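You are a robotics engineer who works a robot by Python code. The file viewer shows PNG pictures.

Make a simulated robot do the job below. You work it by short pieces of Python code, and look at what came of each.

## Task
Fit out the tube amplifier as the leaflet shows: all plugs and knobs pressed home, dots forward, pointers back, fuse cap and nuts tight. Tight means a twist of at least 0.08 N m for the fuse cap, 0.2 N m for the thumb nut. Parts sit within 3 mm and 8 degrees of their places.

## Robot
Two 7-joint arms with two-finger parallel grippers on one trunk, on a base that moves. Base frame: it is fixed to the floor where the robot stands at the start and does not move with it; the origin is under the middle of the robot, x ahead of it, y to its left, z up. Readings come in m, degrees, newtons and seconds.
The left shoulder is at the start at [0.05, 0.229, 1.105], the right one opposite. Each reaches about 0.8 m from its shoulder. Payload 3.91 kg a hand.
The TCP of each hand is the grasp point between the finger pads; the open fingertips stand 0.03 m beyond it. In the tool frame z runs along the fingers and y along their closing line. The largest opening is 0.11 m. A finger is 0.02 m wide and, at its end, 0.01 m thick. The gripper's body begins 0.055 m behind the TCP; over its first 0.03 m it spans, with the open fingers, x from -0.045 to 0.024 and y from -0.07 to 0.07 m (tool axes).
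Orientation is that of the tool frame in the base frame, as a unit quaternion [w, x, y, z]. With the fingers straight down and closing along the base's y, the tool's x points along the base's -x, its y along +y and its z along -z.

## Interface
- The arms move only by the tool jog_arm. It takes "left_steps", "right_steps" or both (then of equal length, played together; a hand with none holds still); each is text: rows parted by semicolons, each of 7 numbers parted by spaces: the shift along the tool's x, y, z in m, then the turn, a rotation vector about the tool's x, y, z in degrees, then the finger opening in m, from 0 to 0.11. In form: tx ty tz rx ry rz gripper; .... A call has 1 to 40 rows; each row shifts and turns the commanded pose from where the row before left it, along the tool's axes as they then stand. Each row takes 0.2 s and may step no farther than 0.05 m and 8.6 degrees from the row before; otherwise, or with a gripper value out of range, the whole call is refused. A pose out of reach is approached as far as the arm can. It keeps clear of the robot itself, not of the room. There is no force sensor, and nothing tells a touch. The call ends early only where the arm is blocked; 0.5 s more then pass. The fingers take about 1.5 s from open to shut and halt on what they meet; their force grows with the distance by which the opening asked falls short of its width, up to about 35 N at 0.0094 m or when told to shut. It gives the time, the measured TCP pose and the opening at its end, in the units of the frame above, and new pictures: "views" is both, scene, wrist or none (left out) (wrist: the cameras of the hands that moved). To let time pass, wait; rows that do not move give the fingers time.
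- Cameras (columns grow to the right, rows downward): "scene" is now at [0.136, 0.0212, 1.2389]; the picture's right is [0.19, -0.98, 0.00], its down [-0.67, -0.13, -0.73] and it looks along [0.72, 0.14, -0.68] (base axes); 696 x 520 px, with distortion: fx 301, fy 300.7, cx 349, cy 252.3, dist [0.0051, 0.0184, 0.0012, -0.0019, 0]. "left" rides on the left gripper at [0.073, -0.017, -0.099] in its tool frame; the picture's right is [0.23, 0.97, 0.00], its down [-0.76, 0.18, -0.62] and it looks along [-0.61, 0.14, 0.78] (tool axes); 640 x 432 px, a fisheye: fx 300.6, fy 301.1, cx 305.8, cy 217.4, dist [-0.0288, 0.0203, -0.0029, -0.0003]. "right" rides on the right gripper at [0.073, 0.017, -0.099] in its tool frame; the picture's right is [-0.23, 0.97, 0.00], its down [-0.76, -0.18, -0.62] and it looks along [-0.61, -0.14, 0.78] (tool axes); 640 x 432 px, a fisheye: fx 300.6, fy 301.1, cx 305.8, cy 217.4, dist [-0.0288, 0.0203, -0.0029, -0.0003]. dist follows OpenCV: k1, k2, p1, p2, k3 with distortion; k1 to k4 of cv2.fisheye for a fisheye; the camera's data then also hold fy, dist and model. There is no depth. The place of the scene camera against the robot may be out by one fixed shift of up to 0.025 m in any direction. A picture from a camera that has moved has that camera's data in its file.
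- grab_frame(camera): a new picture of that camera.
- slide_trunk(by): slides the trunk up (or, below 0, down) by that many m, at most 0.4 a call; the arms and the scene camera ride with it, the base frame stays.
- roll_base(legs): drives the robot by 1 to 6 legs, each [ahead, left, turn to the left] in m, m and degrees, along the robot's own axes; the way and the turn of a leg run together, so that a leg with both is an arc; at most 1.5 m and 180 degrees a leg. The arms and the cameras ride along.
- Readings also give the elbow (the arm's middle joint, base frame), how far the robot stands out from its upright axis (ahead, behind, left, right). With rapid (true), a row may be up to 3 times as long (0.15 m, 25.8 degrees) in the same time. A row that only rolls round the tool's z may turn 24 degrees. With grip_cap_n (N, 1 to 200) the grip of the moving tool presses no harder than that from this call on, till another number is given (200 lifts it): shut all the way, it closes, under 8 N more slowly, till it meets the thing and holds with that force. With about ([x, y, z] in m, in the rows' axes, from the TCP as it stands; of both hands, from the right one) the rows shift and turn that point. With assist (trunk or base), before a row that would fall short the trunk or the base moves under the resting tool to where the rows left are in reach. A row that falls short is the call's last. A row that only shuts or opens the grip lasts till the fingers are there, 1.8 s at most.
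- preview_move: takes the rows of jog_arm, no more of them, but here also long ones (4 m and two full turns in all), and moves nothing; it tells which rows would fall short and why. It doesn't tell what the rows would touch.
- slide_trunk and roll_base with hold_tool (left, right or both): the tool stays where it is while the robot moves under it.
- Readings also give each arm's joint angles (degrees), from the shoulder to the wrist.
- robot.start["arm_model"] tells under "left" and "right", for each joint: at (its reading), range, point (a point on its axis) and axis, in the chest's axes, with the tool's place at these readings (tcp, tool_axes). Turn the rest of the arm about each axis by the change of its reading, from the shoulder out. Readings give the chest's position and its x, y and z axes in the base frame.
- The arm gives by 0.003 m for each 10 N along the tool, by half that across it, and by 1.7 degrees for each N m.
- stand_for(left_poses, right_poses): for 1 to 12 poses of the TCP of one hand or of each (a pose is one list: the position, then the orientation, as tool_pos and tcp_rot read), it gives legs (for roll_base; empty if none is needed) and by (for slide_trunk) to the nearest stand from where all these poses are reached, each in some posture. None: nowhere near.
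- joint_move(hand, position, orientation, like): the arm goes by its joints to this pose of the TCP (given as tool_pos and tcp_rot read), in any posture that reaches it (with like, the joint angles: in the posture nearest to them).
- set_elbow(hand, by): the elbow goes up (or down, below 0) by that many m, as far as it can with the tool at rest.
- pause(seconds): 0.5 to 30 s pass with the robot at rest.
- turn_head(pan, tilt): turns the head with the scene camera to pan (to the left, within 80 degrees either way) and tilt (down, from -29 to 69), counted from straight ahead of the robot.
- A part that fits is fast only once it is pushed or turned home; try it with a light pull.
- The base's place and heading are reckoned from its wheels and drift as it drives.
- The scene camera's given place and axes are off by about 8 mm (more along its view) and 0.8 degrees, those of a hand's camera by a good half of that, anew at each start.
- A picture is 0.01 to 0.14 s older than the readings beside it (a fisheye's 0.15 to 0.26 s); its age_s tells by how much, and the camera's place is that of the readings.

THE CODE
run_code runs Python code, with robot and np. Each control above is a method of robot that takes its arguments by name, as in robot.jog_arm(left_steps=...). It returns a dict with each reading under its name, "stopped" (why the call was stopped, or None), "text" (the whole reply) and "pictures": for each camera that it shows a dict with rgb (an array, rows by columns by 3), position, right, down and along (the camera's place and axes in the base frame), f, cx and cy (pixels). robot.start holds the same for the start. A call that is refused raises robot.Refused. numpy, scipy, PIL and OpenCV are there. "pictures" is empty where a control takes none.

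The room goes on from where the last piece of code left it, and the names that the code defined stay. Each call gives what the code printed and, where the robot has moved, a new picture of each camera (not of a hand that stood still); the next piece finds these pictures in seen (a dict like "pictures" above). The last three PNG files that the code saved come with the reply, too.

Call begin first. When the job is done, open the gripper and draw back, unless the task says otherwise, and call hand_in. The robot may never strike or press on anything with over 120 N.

Request:
begin()

```text
The code runs in /workdir/runs/start0.
time: 0.0
left_tool_pos: [0.4186, 0.236, 1.017]
left_tcp_rot: [0.0, 0.0, 1.0, 0.0]
left_finger_gap: 0.11
left_joint angles: [99.6, 54.6, -82.9, 110.0, -79.5, 102.0, -123.0]
left_elbow: [0.2455, 0.4681, 1.1387]
right_tool_pos: [0.3956, -0.1313, 1.0629]
right_tcp_rot: [0.0, 0.0, 1.0, 0.0]
right_finger_gap: 0.1098
right_joint angles: [101.4, 37.3, -75.8, 108.7, -74.1, 106.7, -105.1]
right_elbow: [0.3013, -0.4009, 1.1597]
trunk travel left (down, up): [-0.325, 0.178]
robot x, y, heading: [-0.0039, 0.0048, 0.1]
stands out: [0.466, 0.295, 0.534, 0.466]
chest position: [-0.0011, -0.0013, 1.1054]
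chest axes: [[1.0, 0.0, 0.0], [0.0, 1.0, 0.0], [0.0, 0.0, 1.0]]
head pan, tilt: [11.2, 43.1]
at 0 s; pictures: scene, right, left
```

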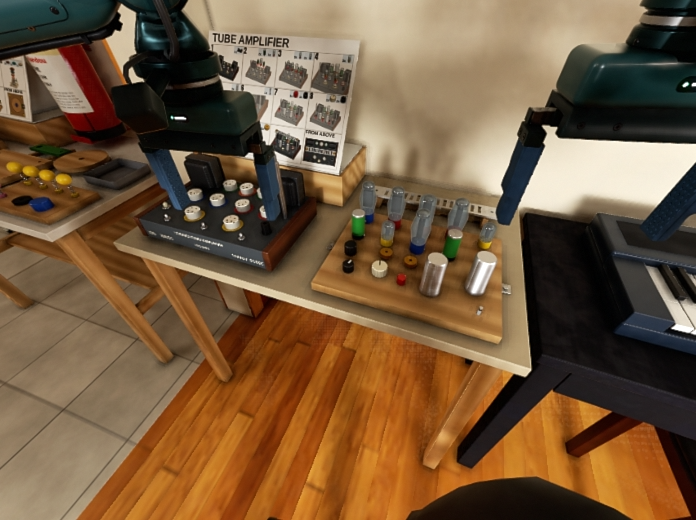

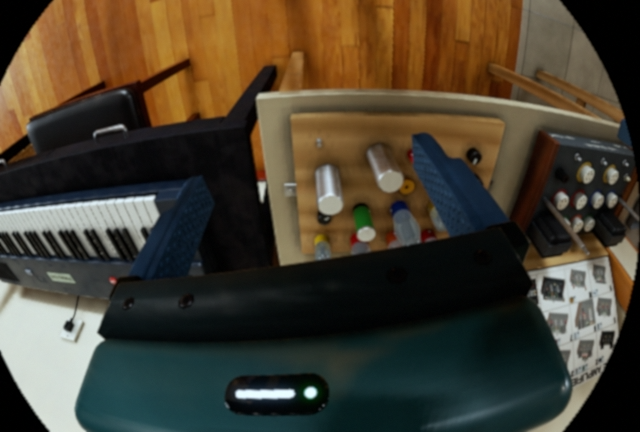

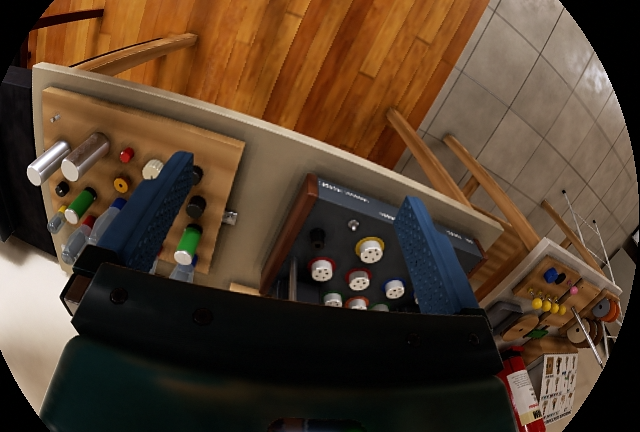

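```python
import time, cv2
from PIL import Image
st=robot.start
for k,v in st.items():
    if k not in('pictures','text'): print(k,v)
for k,p in st['pictures'].items():
    print(k,{a:(b if a!='rgb' else b.shape) for a,b in p.items()})
def save(name,rgb,box=None,s=3):
    im=Image.fromarray(rgb)
    if box: im=im.crop(box)
    im=im.resize((int(im.width*s),int(im.height*s)),Image.LANCZOS)
    im.save(name)
save('a.png',st['pictures']['scene']['rgb'],(190,20,380,190),6)
save('b.png',st['pictures']['scene']['rgb'],(110,140,540,370),3.5)
print([m for m in dir(robot) if not m.startswith('_')])
```

```text
stopped None
time 0.0
left_tool_pos [0.4186, 0.236, 1.017]
left_tcp_rot [0.0, 0.0, 1.0, 0.0]
left_finger_gap 0.11
left_joint angles [99.6, 54.6, -82.9, 110.0, -79.5, 102.0, -123.0]
left_elbow [0.2455, 0.4681, 1.1387]
right_tool_pos [0.3956, -0.1313, 1.0629]
right_tcp_rot [0.0, 0.0, 1.0, 0.0]
right_finger_gap 0.1098
right_joint angles [101.4, 37.3, -75.8, 108.7, -74.1, 106.7, -105.1]
right_elbow [0.3013, -0.4009, 1.1597]
trunk travel left (down, up) [-0.325, 0.178]
robot x, y, heading [-0.0039, 0.0048, 0.1]
stands out [0.466, 0.295, 0.534, 0.466]
chest position [-0.0011, -0.0013, 1.1054]
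chest axes [[1.0, 0.0, 0.0], [0.0, 1.0, 0.0], [0.0, 0.0, 1.0]]
head pan, tilt [11.2, 43.1]
arm_model {'left': {'at': [99.62, 54.56, -82.9, 110.01, -79.45, 101.99, -123.05], 'range': [[-66.0, 170.0], [-23.0, 147.0], [-147.0, 147.0], [2.0, 144.0], [-164.0, 164.0], [-115.0, 115.0], [-172.0, 172.0]], 'point': [[0.05, 0.1646, 0.0], [0.05, 0.229, 0.0], [0.1032, 0.3048, 0.009], [0.2428, 0.4701, 0.0352], [0.3101, 0.4028, 0.0587], [0.419, 0.2356, 0.1012], [0.419, 0.2356, 0.0462]], 'axis': [[0.0, -1.0, 0.0], [-0.167, 0.0, 0.986], [-0.5717, -0.8147, -0.0969], [0.265, -0.0716, -0.9616], [-0.534, 0.8195, -0.2082], [0.8378, 0.5459, -0.0001], [-0.0001, 0.0005, 1.0]], 'slides': [False, False, False, False, False, False, False], 'tcp': [0.419, 0.2355, -0.0888], 'tool_axes': [[-1.0, -0.0007, -0.0001], [-0.0007, 1.0, -0.0005], [0.0001, -0.0005, -1.0]]}, 'right': {'at': [101.4, 37.31, -75.79, 108.66, -74.06, 106.72, -105.15], 'range': [[-66.0, 170.0], [-23.0, 147.0], [-147.0, 147.0], [2.0, 144.0], [-164.0, 164.0], [-115.0, 115.0], [-172.0, 172.0]], 'point': [[0.05, -0.1646, 0.0], [0.05, -0.229, 0.0], [0.1225, -0.2854, 0.0146], [0.3023, -0.4015, 0.0559], [0.3444, -0.3193, 0.0887], [0.3955, -0.1307, 0.1474], [0.3955, -0.1307, 0.0924]], 'axis': [[0.0, -1.0, 0.0], [0.1976, 0.0, -0.9803], [0.7797, -0.6061, 0.1572], [-0.3374, -0.1952, 0.9209], [0.2503, 0.9244, 0.2877], [-0.9652, 0.2614, 0.0], [0.0, 0.0, -1.0]], 'slides': [False, False, False, False, False, False, False], 'tcp': [0.3955, -0.1307, -0.0426], 'tool_axes': [[-1.0, 0.0, 0.0], [0.0, 1.0, 0.0], [0.0, 0.0, -1.0]]}}
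scene {'position': array([0.136 , 0.0212, 1.2389]), 'right': array([ 0.1945, -0.9809,  0.    ]), 'down': array([-0.6698, -0.1328, -0.7306]), 'along': array([ 0.7166,  0.1421, -0.6828]), 'f': 301.0, 'cx': 349.0, 'cy': 252.3, 'fy': 300.7, 'dist': array([ 0.0051,  0.0184,  0.0012, -0.0019,  0.    ]), 'model': 'radial', 'age_s': 0.029, 'rgb': (520, 696, 3)}
right {'position': array([ 0.3215, -0.1136,  1.1617]), 'right': array([ 2.280e-01,  9.736e-01, -8.000e-04]), 'down': array([ 0.7613, -0.1777,  0.6235]), 'along': array([ 0.607 , -0.1427, -0.7817]), 'f': 300.6, 'cx': 305.8, 'cy': 217.4, 'fy': 301.1, 'dist': array([-0.0288,  0.0203, -0.0029, -0.0003]), 'model': 'fisheye', 'age_s': 0.237, 'rgb': (432, 640, 3)}
left {'position': array([0.3462, 0.2197, 1.1138]), 'right': array([-2.281e-01,  9.736e-01, -2.000e-04]), 'down': array([0.7616, 0.1786, 0.6229]), 'along': array([ 0.6065,  0.142 , -0.7822]), 'f': 300.6, 'cx': 305.8, 'cy': 217.4, 'fy': 301.1, 'dist': array([-0.0288,  0.0203, -0.0029, -0.0003]), 'model': 'fisheye', 'age_s': 0.219, 'rgb': (432, 640, 3)}
['Refused', 'start']
at 0 s; pictures: a.png, b.png
```

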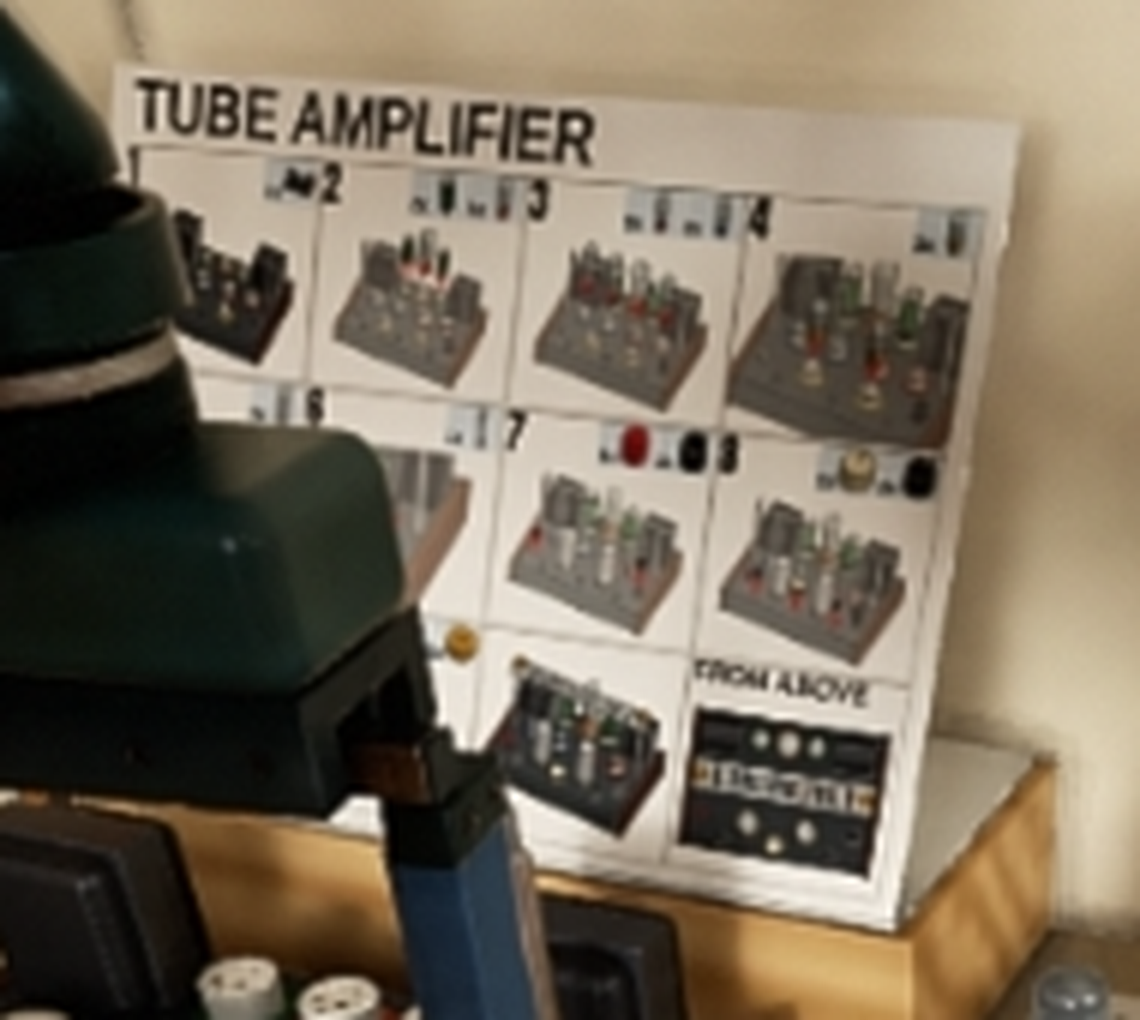

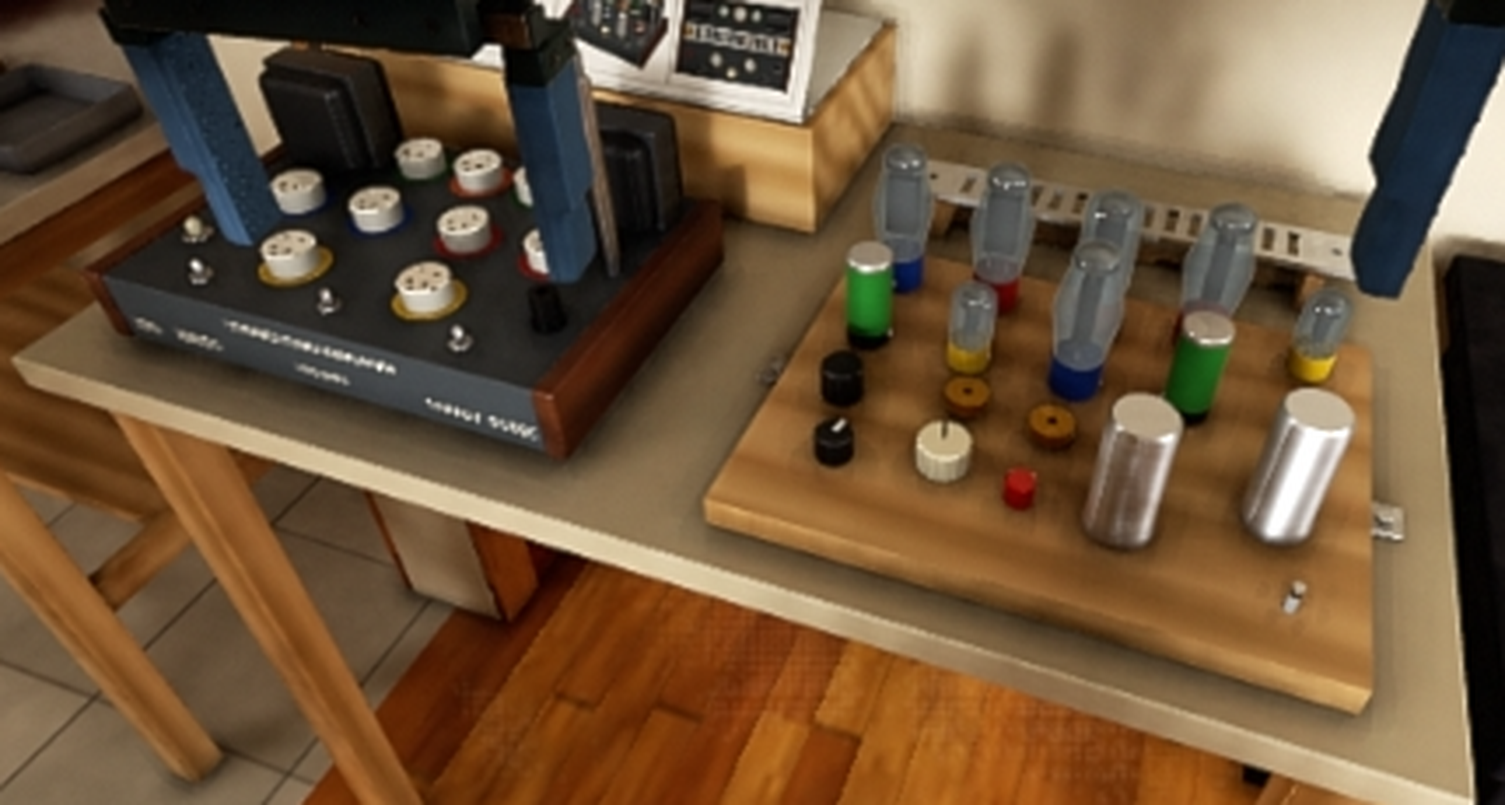

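```python
lib = r'''
import numpy as np, cv2, time, pickle
from PIL import Image, ImageDraw
from scipy.spatial.transform import Rotation as Rot
from scipy.optimize import least_squares
np.set_printoptions(precision=4,suppress=True,linewidth=160)
def q2R(q): return Rot.from_quat([q[1],q[2],q[3],q[0]]).as_matrix()
def R2q(R):
    q=Rot.from_matrix(R).as_quat(); return [float(q[3]),float(q[0]),float(q[1]),float(q[2])]
def camR(p):
    M=np.stack([p['right'],p['down'],p['along']],1)
    u,s,vt=np.linalg.svd(M); return u@vt
def Kof(p): return np.array([[p['f'],0,p['cx']],[0,p['fy'],p['cy']],[0,0,1.]])
def proj(p,X):
    X=np.atleast_2d(np.asarray(X,float))
    c=(X-p['position'])@camR(p)
    d=p['dist']
    if p['model']=='fisheye':
        r=np.hypot(c[:,0],c[:,1]); th=np.arctan2(r,c[:,2])
        td=th*(1+d[0]*th**2+d[1]*th**4+d[2]*th**6+d[3]*th**8)
        s=td/np.maximum(r,1e-12)
        x,y=c[:,0]*s,c[:,1]*s
    else:
        a,b=c[:,0]/c[:,2],c[:,1]/c[:,2]; r2=a*a+b*b
        k=1+d[0]*r2+d[1]*r2**2+d[4]*r2**3
        x=a*k+2*d[2]*a*b+d[3]*(r2+2*a*a); y=b*k+d[2]*(r2+2*b*b)+2*d[3]*a*b
    return np.stack([x*p['f']+p['cx'],y*p['fy']+p['cy']],1)
def ray(p,uv):
    uv=np.atleast_2d(np.asarray(uv,float)); d=p['dist']
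    x=(uv[:,0]-p['cx'])/p['f']; y=(uv[:,1]-p['cy'])/p['fy']
    if p['model']=='fisheye':
        td=np.hypot(x,y); th=td.copy()
        for i in range(12): th=td/(1+d[0]*th**2+d[1]*th**4+d[2]*th**6+d[3]*th**8)
        s=np.sin(th)/np.maximum(td,1e-12)
        c=np.stack([x*s,y*s,np.cos(th)],1)
    else:
        n=cv2.undistortPoints(uv.reshape(-1,1,2),Kof(p),np.array(d)).reshape(-1,2)
        c=np.c_[n,np.ones(len(n))]; c/=np.linalg.norm(c,axis=1)[:,None]
    return c@camR(p).T
def onz(p,uv,z):
    r=ray(p,uv); t=(z-p['position'][2])/r[:,2]
    return (p['position']+r*t[:,None]).squeeze()
def tri(obs):
    A=np.zeros((3,3));b=np.zeros(3)
    for p,uv in obs:
        r=ray(p,uv)[0]; M=np.eye(3)-np.outer(r,r); A+=M; b+=M@p['position']
    X=np.linalg.solve(A,b)
    return X,[float(np.round(np.linalg.norm(proj(p,X)[0]-uv),1)) for p,uv in obs]
def save(name,rgb,box=None,s=3):
    im=Image.fromarray(rgb)
    if box: im=im.crop(box)
    im=im.resize((int(im.width*s),int(im.height*s)),Image.LANCZOS)
    im.save(name)
def rectify(p,O,ex,ey,w,h,res,interp=cv2.INTER_CUBIC):
    # plane picture: centre O, ex to the right, ey downward, size w,h in m, res m/px
    nx,ny=int(round(w/res)),int(round(h/res))
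    a,b=np.meshgrid((np.arange(nx)-nx/2)*res,(np.arange(ny)-ny/2)*res)
    X=np.asarray(O)+a.reshape(-1,1)*np.asarray(ex)+b.reshape(-1,1)*np.asarray(ey)
    uv=proj(p,X).astype(np.float32).reshape(ny,nx,2)
    return cv2.remap(p['rgb'],uv[...,0],uv[...,1],interp)
def pin(p,target,fov=30,n=900,up=(0,0,1),m=None):
    z=np.asarray(target,float)-p['position']; D=np.linalg.norm(z); z/=D
    x=np.cross(z,up); x/=np.linalg.norm(x); y=np.cross(z,x)
    w=2*D*np.tan(np.radians(fov/2))
    return rectify(p,target,x,y,w,w*(m or n)/n,w/n)
'''
open('lib.py','w').write(lib); exec(lib)
P0=st['pictures']
S,L,Rr=P0['scene'],P0['left'],P0['right']
for nm,o in dict(
 red=[(S,(401,277)),(L,(127,154))],
 tray_fl=[(S,(311,282)),(L,(245,142)),(Rr,(504,119))],
 tray_fr=[(S,(501,338)),(L,(43,89)),(Rr,(291,114))],
 table_fr=[(S,(531,369)),(L,(33,65)),(Rr,(257,94))],
 table_fl=[(S,(114,242)),(L,(503,228))],
 sockY=[(S,(231,219)),(L,(371,249))],
 can=[(S,(437,259)),(L,(71,168)),(Rr,(390,183))],
 ).items(): print(nm,*tri(o))
```

```text
red [ 0.5672 -0.0001  0.7684] [3.5, 5.0]
tray_fl [0.5171 0.1764 0.7631] [5.1, 2.3, 6.2]
tray_fr [ 0.4622 -0.1724  0.7608] [9.2, 5.6, 9.5]
table_fr [ 0.4257 -0.2171  0.7406] [11.6, 6.0, 10.2]
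table_fl [0.5538 0.6456 0.7718] [6.0, 5.5]
sockY [0.5521 0.3387 0.8859] [1.4, 2.5]
can [ 0.5504 -0.0545  0.8414] [7.3, 4.5, 6.8]
at 0 s; pictures: none, as the robot has not moved
```

```python
lib2 = r'''
STATE={}
LOG=[]   # (tag, cam, picture, tool pos, tool R)
def upd(r):
    for k,v in r.items():
        if k not in('pictures','text'): STATE[k]=v
    if r.get('stopped'): print('STOPPED:',r['stopped'])
    return r
def pose(h): return np.array(STATE[h+'_tool_pos'],float),q2R(STATE[h+'_tcp_rot'])
def gap(h): return STATE[h+'_finger_gap']
GRIP={'left':0.11,'right':0.11}
def Rz(a): return Rot.from_euler('z',a,degrees=True).as_matrix()
def Ry(a): return Rot.from_euler('y',a,degrees=True).as_matrix()
def Rx(a): return Rot.from_euler('x',a,degrees=True).as_matrix()
RD=np.diag([-1.,1,-1])
def down(yaw=0,tilt=0):
    # fingers down; yaw about the vertical; tilt>0: fingertips lean away from the camera side (forward at yaw 0)
    return Rz(yaw)@Ry(-tilt)@RD
def mkrows(p0,R0,wps,step=0.04,ang=7.5):
    rows=[];p,R=p0.copy(),R0.copy()
    for w in wps:
        p1,R1,g=w[:3]; s=w[3] if len(w)>3 else step
        p1=np.asarray(p1,float)
        rv=Rot.from_matrix(R.T@R1).as_rotvec(); a=np.degrees(np.linalg.norm(rv))
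        n=max(1,int(np.ceil(max(np.linalg.norm(p1-p)/s,a/ang)-1e-6)))
        dp=(p1-p)/n; dR=Rot.from_rotvec(rv/n).as_matrix()
        for i in range(n):
            rows.append(list(R.T@dp)+list(np.degrees(rv/n))+[g]); R=R@dR
        p=p1
    return rows
def txt(rows): return '; '.join(' '.join('%.6f'%v for v in r) for r in rows)
def jog(h,rows,views='none',**kw):
    for i in range(0,len(rows),40):
        r=upd(robot.jog_arm(**{h+'_steps':txt(rows[i:i+40])},views=views,**kw))
        GRIP[h]=rows[min(i+39,len(rows)-1)][6]
        if r.get('stopped'): break
    return r
def err(h,p1,R1):
    p,R=pose(h); return (p-p1)*1000,np.degrees(Rot.from_matrix(R@R1.T).as_rotvec())
def goto(h,p1=None,R1=None,g=None,step=0.04,ang=7.5,quiet=False,**kw):
    p,R=pose(h)
    p1=p if p1 is None else np.asarray(p1,float); R1=R if R1 is None else R1
    g=GRIP[h] if g is None else g
    r=jog(h,mkrows(p,R,[(p1,R1,g)],step,ang),**kw)
    if not quiet:
        e=err(h,p1,R1); print(h,'at',pose(h)[0],'err mm',e[0].round(1),'deg',e[1].round(2),'gap',gap(h))
    return r
def prev(h,wps):
    p,R=pose(h); rows=mkrows(p,R,[(w[0],w[1],GRIP[h]) for w in wps],0.3,40)
    r=robot.preview_move(**{h+'_steps':txt(rows)}); print(r['text']); return r
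def grab(cam,tag=''):
    r=robot.grab_frame(camera=cam); upd(r); p=r['pictures'][cam]
    if cam!='scene':
        p['tp'],p['tR']=pose(cam)
    p['cam']=cam; p['tag']=tag; p['t']=STATE.get('time'); LOG.append(p); p['i']=len(LOG)-1
    return p
'''
open('lib2.py','w').write(lib2); exec(lib2)
upd(st)
r=goto('left',[0.40,0.40,1.15],down(0))
print(r['text'])
r=goto('right',[0.36,-0.25,1.12],down(0))
r=robot.grab_frame(camera='scene'); print(r['text'], r.keys())
```

```text
left at [0.3997 0.3994 1.1468] err mm [-0.3 -0.6 -3.2] deg [-0.11  0.    0.  ] gap 0.11
time: 1.9
left_tool_pos: [0.3997, 0.3994, 1.1468]
left_tcp_rot: [0.0, 0.0, 1.0, -0.001]
left_finger_gap: 0.11
left_joint angles: [135.9, 66.4, -106.3, 91.8, -70.5, 115.2, -152.8]
left_elbow: [0.1529, 0.5072, 1.2017]
right_tool_pos: [0.3955, -0.1315, 1.063]
right_tcp_rot: [0.0, 0.0, 1.0, 0.0]
right_finger_gap: 0.1098
right_joint angles: [101.4, 37.3, -75.8, 108.7, -74.1, 106.7, -105.1]
right_elbow: [0.303, -0.403, 1.161]
left joints allow a turn about the tool's z of: [20.0, -330.0]
trunk travel left (down, up): [-0.325, 0.178]
robot x, y, heading: [-0.0039, 0.0048, 0.1]
stands out: [0.446, 0.295, 0.568, 0.466]
chest position: [-0.0012, -0.0014, 1.1056]
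chest axes: [[1.0, 0.0, 0.0001], [0.0, 1.0, 0.0001], [-0.0001, -0.0001, 1.0]]
head pan, tilt: [11.2, 43.1]
right at [ 0.3601 -0.2485  1.1199] err mm [ 0.1  1.5 -0.1] deg [0.11 0.   0.11] gap 0.1098
taken dict_keys(['stopped', 'text', 'taken', 'pictures'])
at 3 s; pictures: scene, right, left
```

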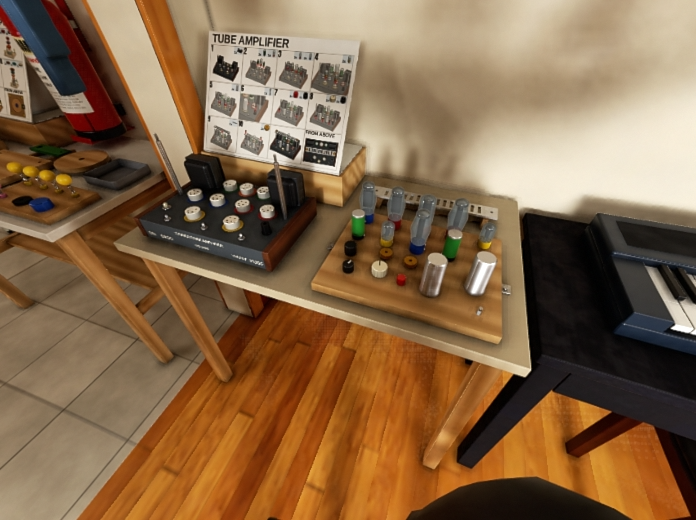

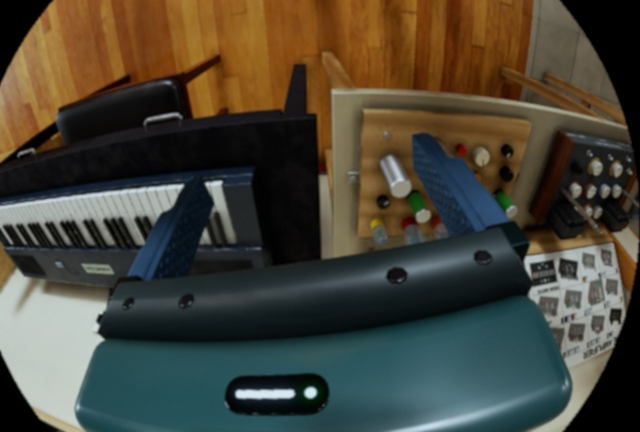

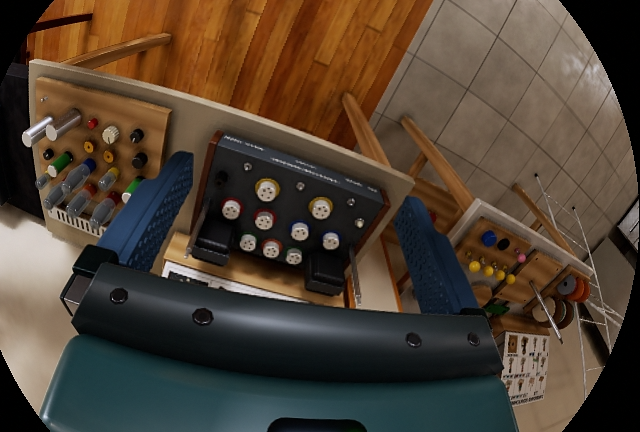

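```python
S,L,Rr=seen['scene'],seen['left'],seen['right']
for nm,o in dict(
 red=[(S,(401,277)),(L,(92,123)),(Rr,(461,150))],
 sockY_R=[(S,(231,219)),(L,(267,190))],
 sockY_L=[(S,(193,210)),(L,(320,208))],
 postL=[(S,(156,135)),(L,(358,303))],
 leaf_br=[(S,(339,175)),(L,(166,261)),(Rr,(527,254))],
 leaf_tr=[(S,(359,41)),(Rr,(565,370))],
 ).items(): print(nm,*tri(o))
print(onz(S,[(203,149),(339,175)],0.82))
print(ray(S,[(209,31),(359,41)]))
save('a.png',S['rgb'],(195,20,375,185),6)
save('b.png',S['rgb'],(130,120,330,280),6)
save('c.png',np.ascontiguousarray(L['rgb'][::-1,::-1]),(230,110,470,310),5)
```

```text
red [ 0.5618 -0.0003  0.7685] [5.4, 1.8, 5.7]
sockY_R [0.6051 0.3798 0.8396] [1.9, 2.6]
sockY_L [0.6135 0.4718 0.8469] [1.1, 1.4]
postL [0.681  0.5457 0.9805] [1.5, 2.1]
leaf_br [0.8258 0.1876 0.8396] [4.5, 1.1, 4.9]
leaf_tr [0.8226 0.1372 1.1325] [5.2, 3.9]
[[0.9617 0.6611 0.82  ]
 [0.8839 0.1981 0.82  ]]
[[ 0.8455  0.5214 -0.1154]
 [ 0.9762  0.1652 -0.1408]]
at 3 s; pictures: a.png, b.png, c.png
```

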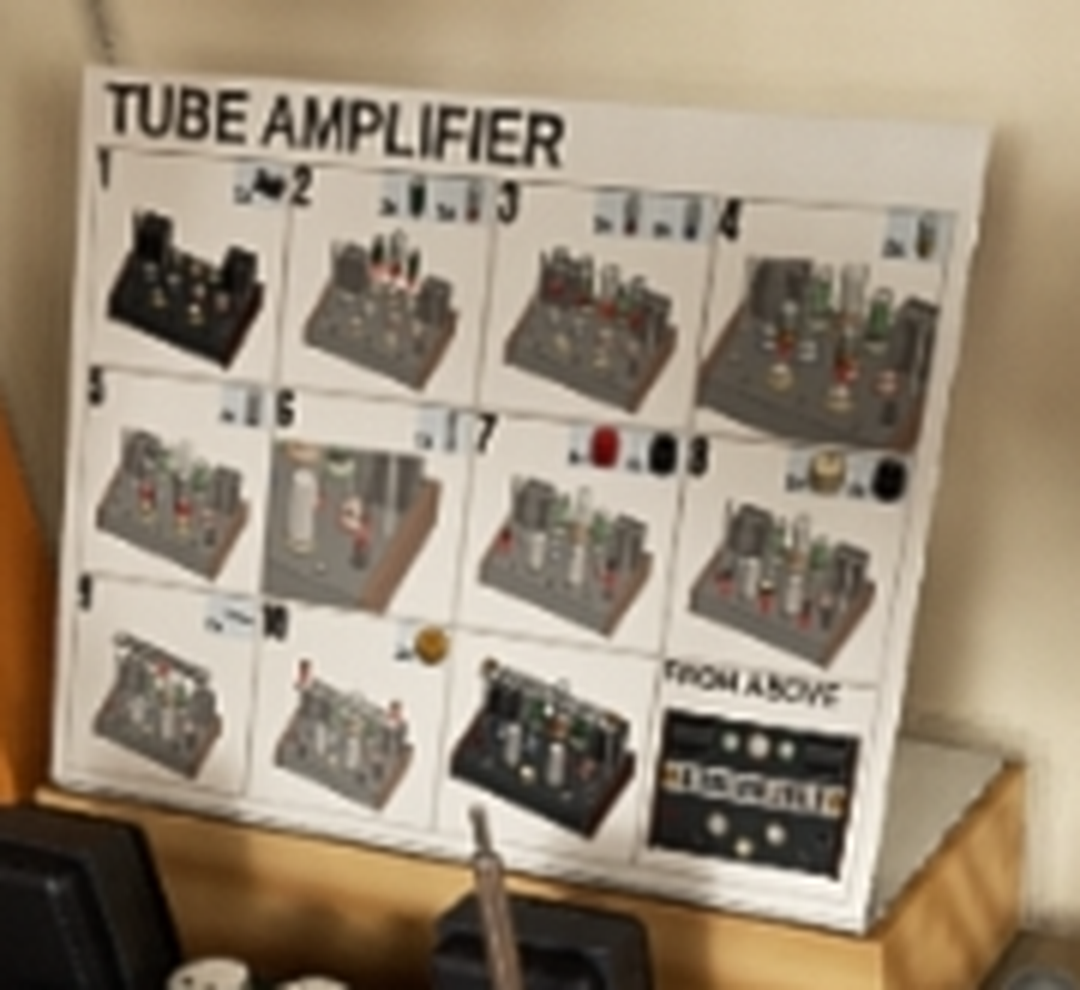

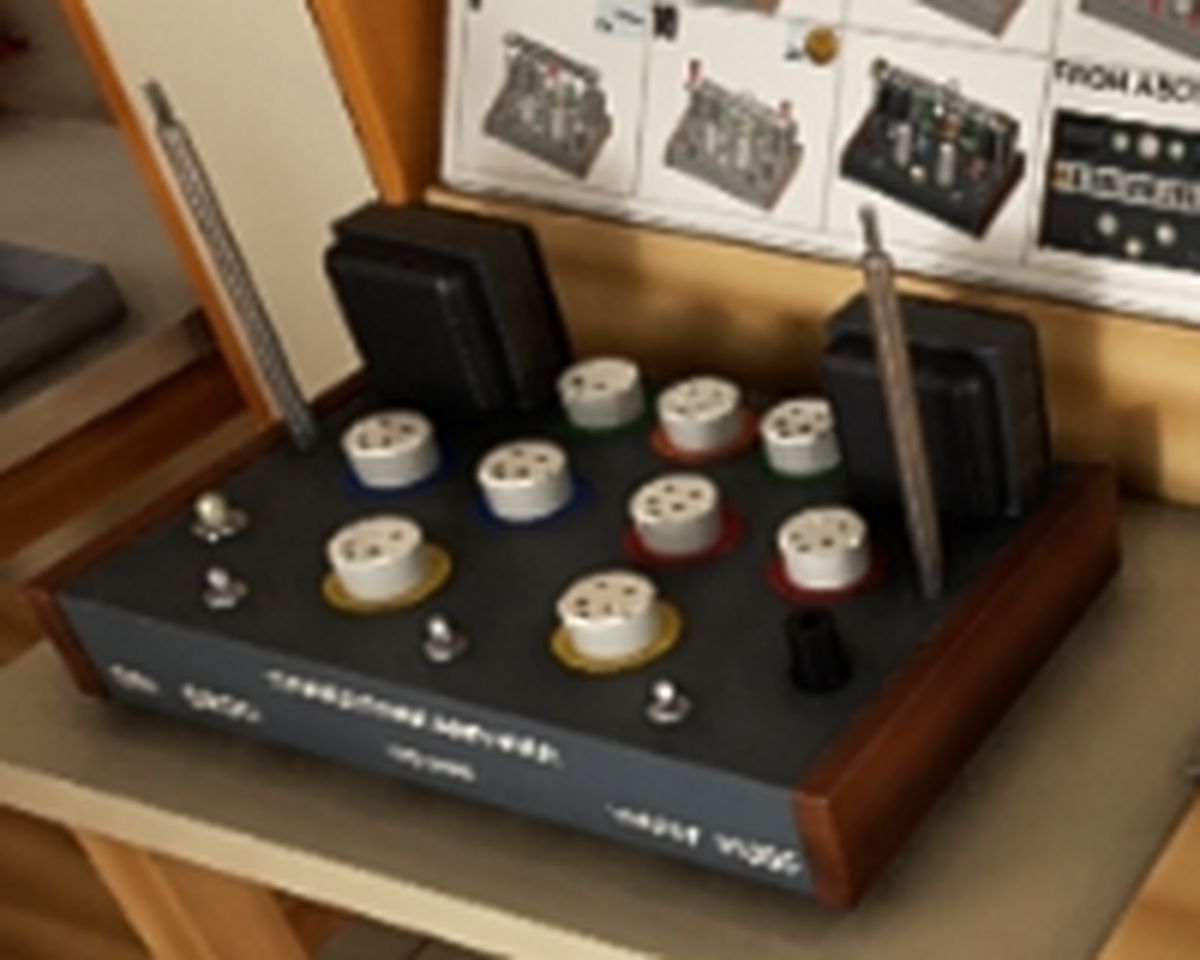

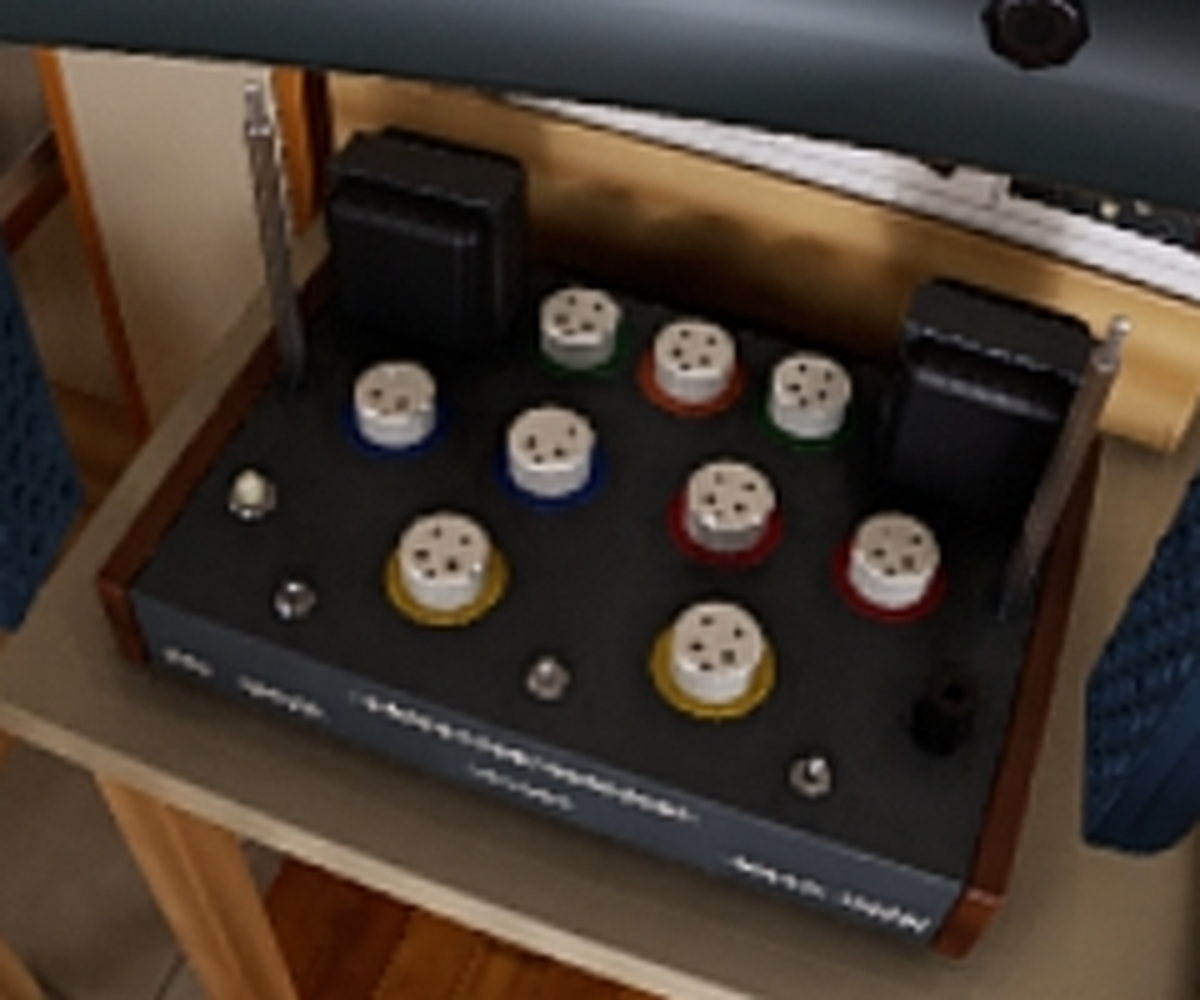

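```python
lib3 = r'''
CMD={}
def jog(h,rows,views='none',**kw):
    for i in range(0,len(rows),40):
        ch=rows[i:i+40]
        r=upd(robot.jog_arm(**{h+'_steps':txt(ch)},views=views,**kw))
        GRIP[h]=ch[-1][6]
        p,R=CMD[h]
        for w in ch:
            p=p+R@np.array(w[:3]); R=R@Rot.from_rotvec(np.radians(w[3:6])).as_matrix()
        CMD[h]=(p,R)
        if r.get('stopped'):
            print(r['text'][:600]); CMD[h]=pose(h); break
    return r
def sync(h): CMD[h]=pose(h)
def goto(h,p1=None,R1=None,g=None,step=0.04,ang=7.5,quiet=False,**kw):
    p,R=CMD[h]
    p1=p if p1 is None else np.asarray(p1,float); R1=R if R1 is None else R1
    g=GRIP[h] if g is None else g
    r=jog(h,mkrows(p,R,[(p1,R1,g)],step,ang),**kw)
    if not quiet:
        e=err(h,p1,R1); print(h,'at',pose(h)[0],'err mm',e[0].round(1),'deg',e[1].round(2),'gap',gap(h))
    return r
def grab(cam,tag=''):
    r=robot.grab_frame(camera=cam); p=r['pictures'][cam]
    if cam!='scene':
        p['tp'],p['tR']=pose(cam); p['cp'],p['cR']=CMD[cam]; p['q']=STATE[cam+'_joint angles']; p['gap']=gap(cam)
    p['chest']=STATE['chest position']
    p['cam']=cam; p['tag']=tag; p['t']=STATE.get('time'); LOG.append(p); p['i']=len(LOG)-1
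    return p
def flip(a): return np.ascontiguousarray(a[::-1,::-1])
'''
open('lib3.py','w').write(lib3); exec(lib3)
r=upd(robot.roll_base(legs=[[0.13,0.02,0]])); print(r['text'])
sync('left'); sync('right')
prev('left',[([0.60,0.38,1.16],down(-8,60)),([0.68,0.36,1.13],down(-15,60))])
```

```text
time: 4.7
left_tool_pos: [0.5321, 0.419, 1.1468]
left_tcp_rot: [0.0, 0.0, 1.0, 0.0]
left_finger_gap: 0.11
left_joint angles: [135.7, 66.4, -106.2, 91.9, -70.6, 115.2, -152.8]
left_elbow: [0.2856, 0.5245, 1.2045]
right_tool_pos: [0.4909, -0.2291, 1.1185]
right_tcp_rot: [0.0, 0.0, 1.0, 0.0]
right_finger_gap: 0.1098
right_joint angles: [119.7, 58.0, -85.6, 112.7, -62.7, 110.3, -119.7]
right_elbow: [0.3374, -0.4584, 1.1957]
trunk travel left (down, up): [-0.326, 0.177]
robot x, y, heading: [0.1318, 0.0196, 0.2]
stands out: [0.447, 0.295, 0.568, 0.544]
chest position: [0.132, 0.0204, 1.1055]
chest axes: [[1.0, -0.0006, -0.0003], [0.0006, 1.0, -0.0003], [0.0003, 0.0003, 1.0]]
head pan, tilt: [11.2, 43.1]
every row is in reach
at 5 s; pictures: scene, right, left
```

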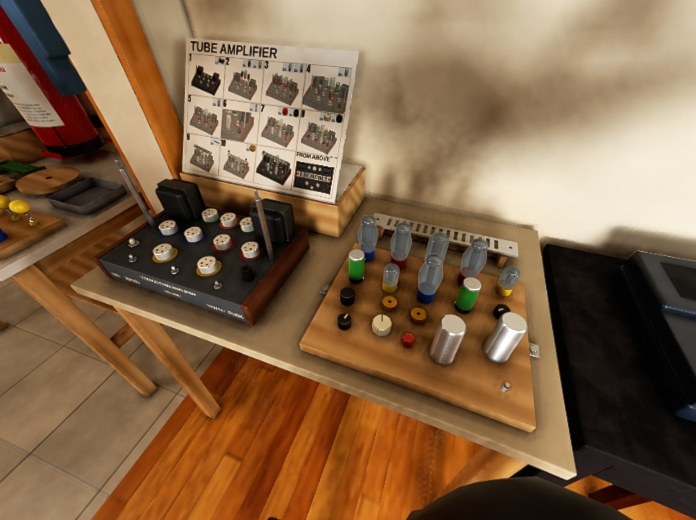

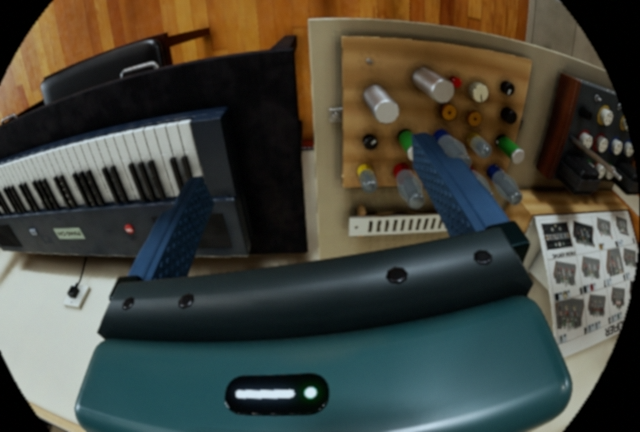

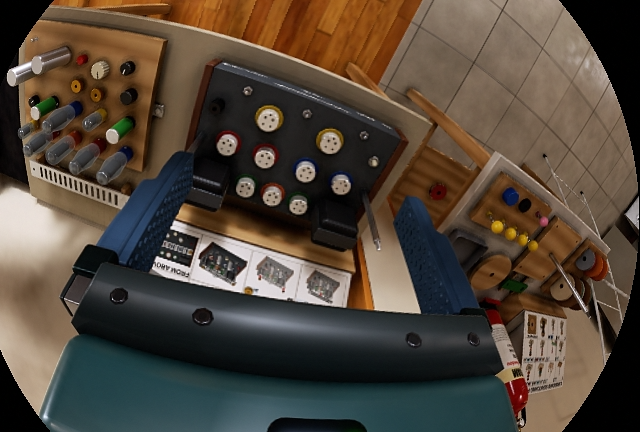

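```python
goto('left',[0.55,0.40,1.13],down(0,10))
goto('left',[0.66,0.38,1.14],down(-15,60))
p=grab('left','leaf')
save('a.png',flip(p['rgb']),None,2)
print(STATE['left_joint angles'],p['position'])
```

```text
left at [0.5511 0.3986 1.1304] err mm [ 1.1 -1.4  0.4] deg [-0.12  0.24  0.1 ] gap 0.11
left at [0.6619 0.3808 1.1397] err mm [ 1.9  0.8 -0.3] deg [ 0.19 -0.09 -0.28] gap 0.11
[121.5, 80.0, -100.8, 109.0, -95.4, 49.6, -161.0] [0.539  0.3974 1.1243]
at 7 s; pictures: scene, left, a.png
```

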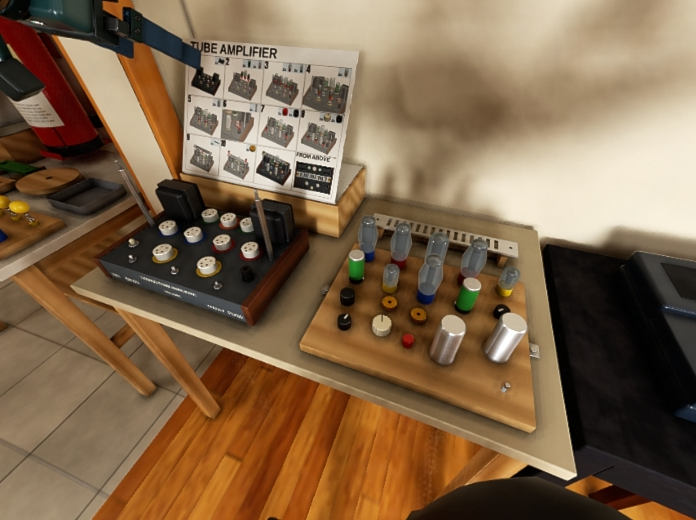

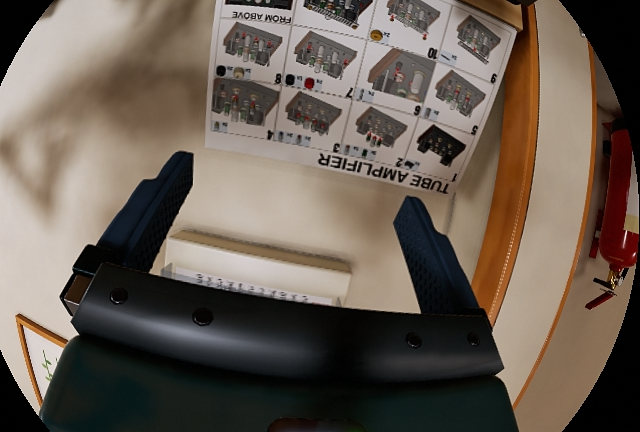

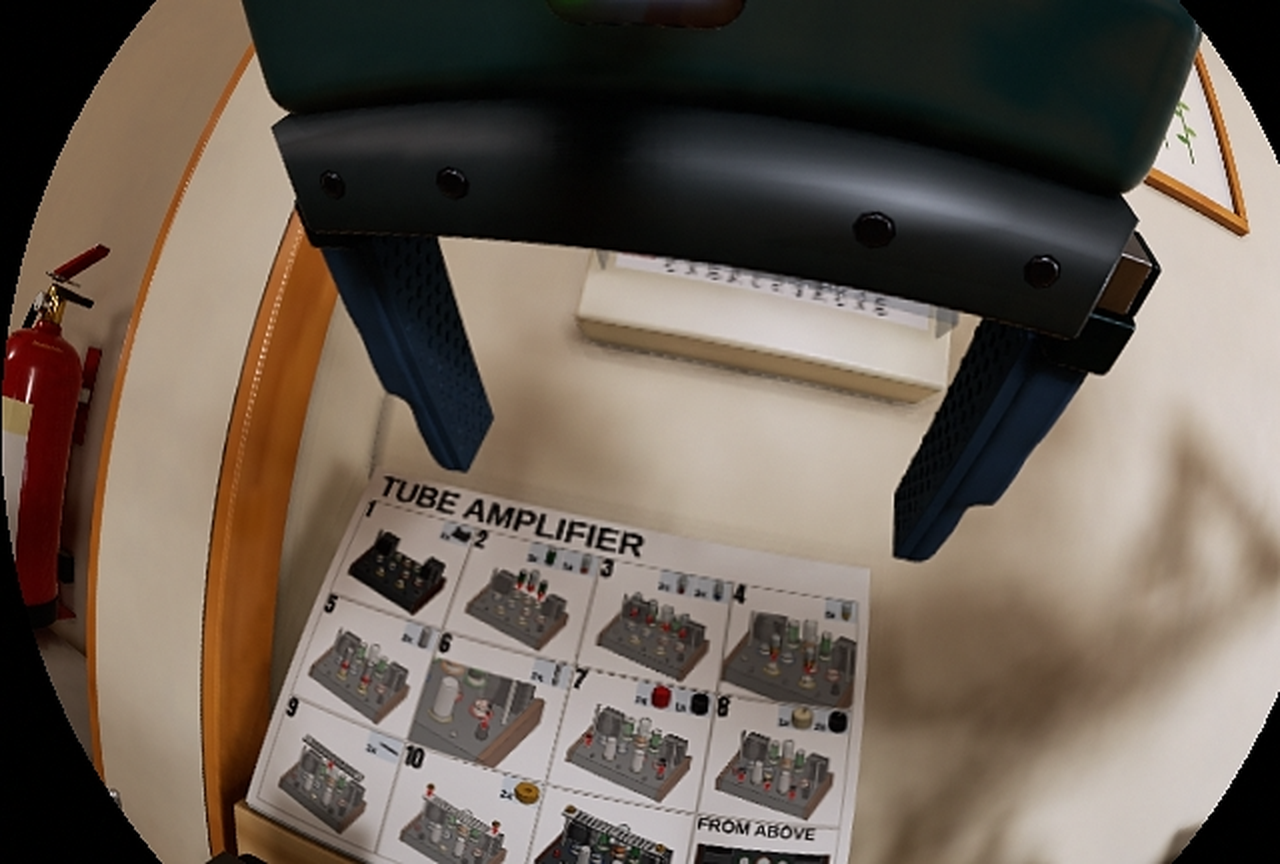

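```python
S=seen['scene']; L=LOG[-1]
TL,e=tri([(S,(185,39)),(L,(454,194)),(P0['scene'],(209,31))]);print(TL,e)
TR,e=tri([(S,(359,51)),(L,(205,147)),(P0['scene'],(359,41))]);print(TR,e)
BL,e=tri([(S,(181,175)),(L,(519,28)),(P0['scene'],(203,150))]);print(BL,e)
print(L['tR'].T@(L['position']-L['tp']), L['cR'].T@(L['position']-L['cp']))
print(L['tR'].T@camR(L)); print(L['cR'].T@camR(L))
```

```text
[1.045  0.5822 1.1101] [4.3, 6.8, 2.4]
[0.9759 0.161  1.1152] [3.8, 5.6, 1.8]
[0.8549 0.5797 0.8699] [0.9, 1.1, 0.3]
[ 0.0747 -0.0164 -0.0988] [ 0.0743 -0.0145 -0.0973]
[[ 0.2263 -0.7631 -0.6053]
 [ 0.9741  0.1776  0.1403]
 [ 0.0004 -0.6214  0.7835]]
[[ 0.2209 -0.7637 -0.6066]
 [ 0.9753  0.1749  0.135 ]
 [ 0.003  -0.6214  0.7835]]
at 7 s; pictures: none, as the robot has not moved
```

```python
goto('left',[0.84,0.46,1.07],down(-15,35))
p1=grab('left','leaf')
goto('left',[0.82,0.27,1.07],down(-15,35))
p2=grab('left','leaf')
print(STATE['left_joint angles'])
save('a.png',flip(p1['rgb']),(100,130,600,432),3)
save('b.png',flip(p2['rgb']),(100,130,600,432),3)
```

```text
left at [0.7266 0.4078 1.1145] err mm [-113.4  -52.2   44.5] deg [ -4.02 -15.34   0.5 ] gap 0.11
left at [0.7058 0.2176 1.1256] err mm [-114.2  -52.4   55.6] deg [ -4.03 -15.44   0.51] gap 0.11
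[110.2, 51.8, -89.9, 104.4, -107.6, 63.4, -135.5]
at 10 s; pictures: scene, left, a.png, b.png
```

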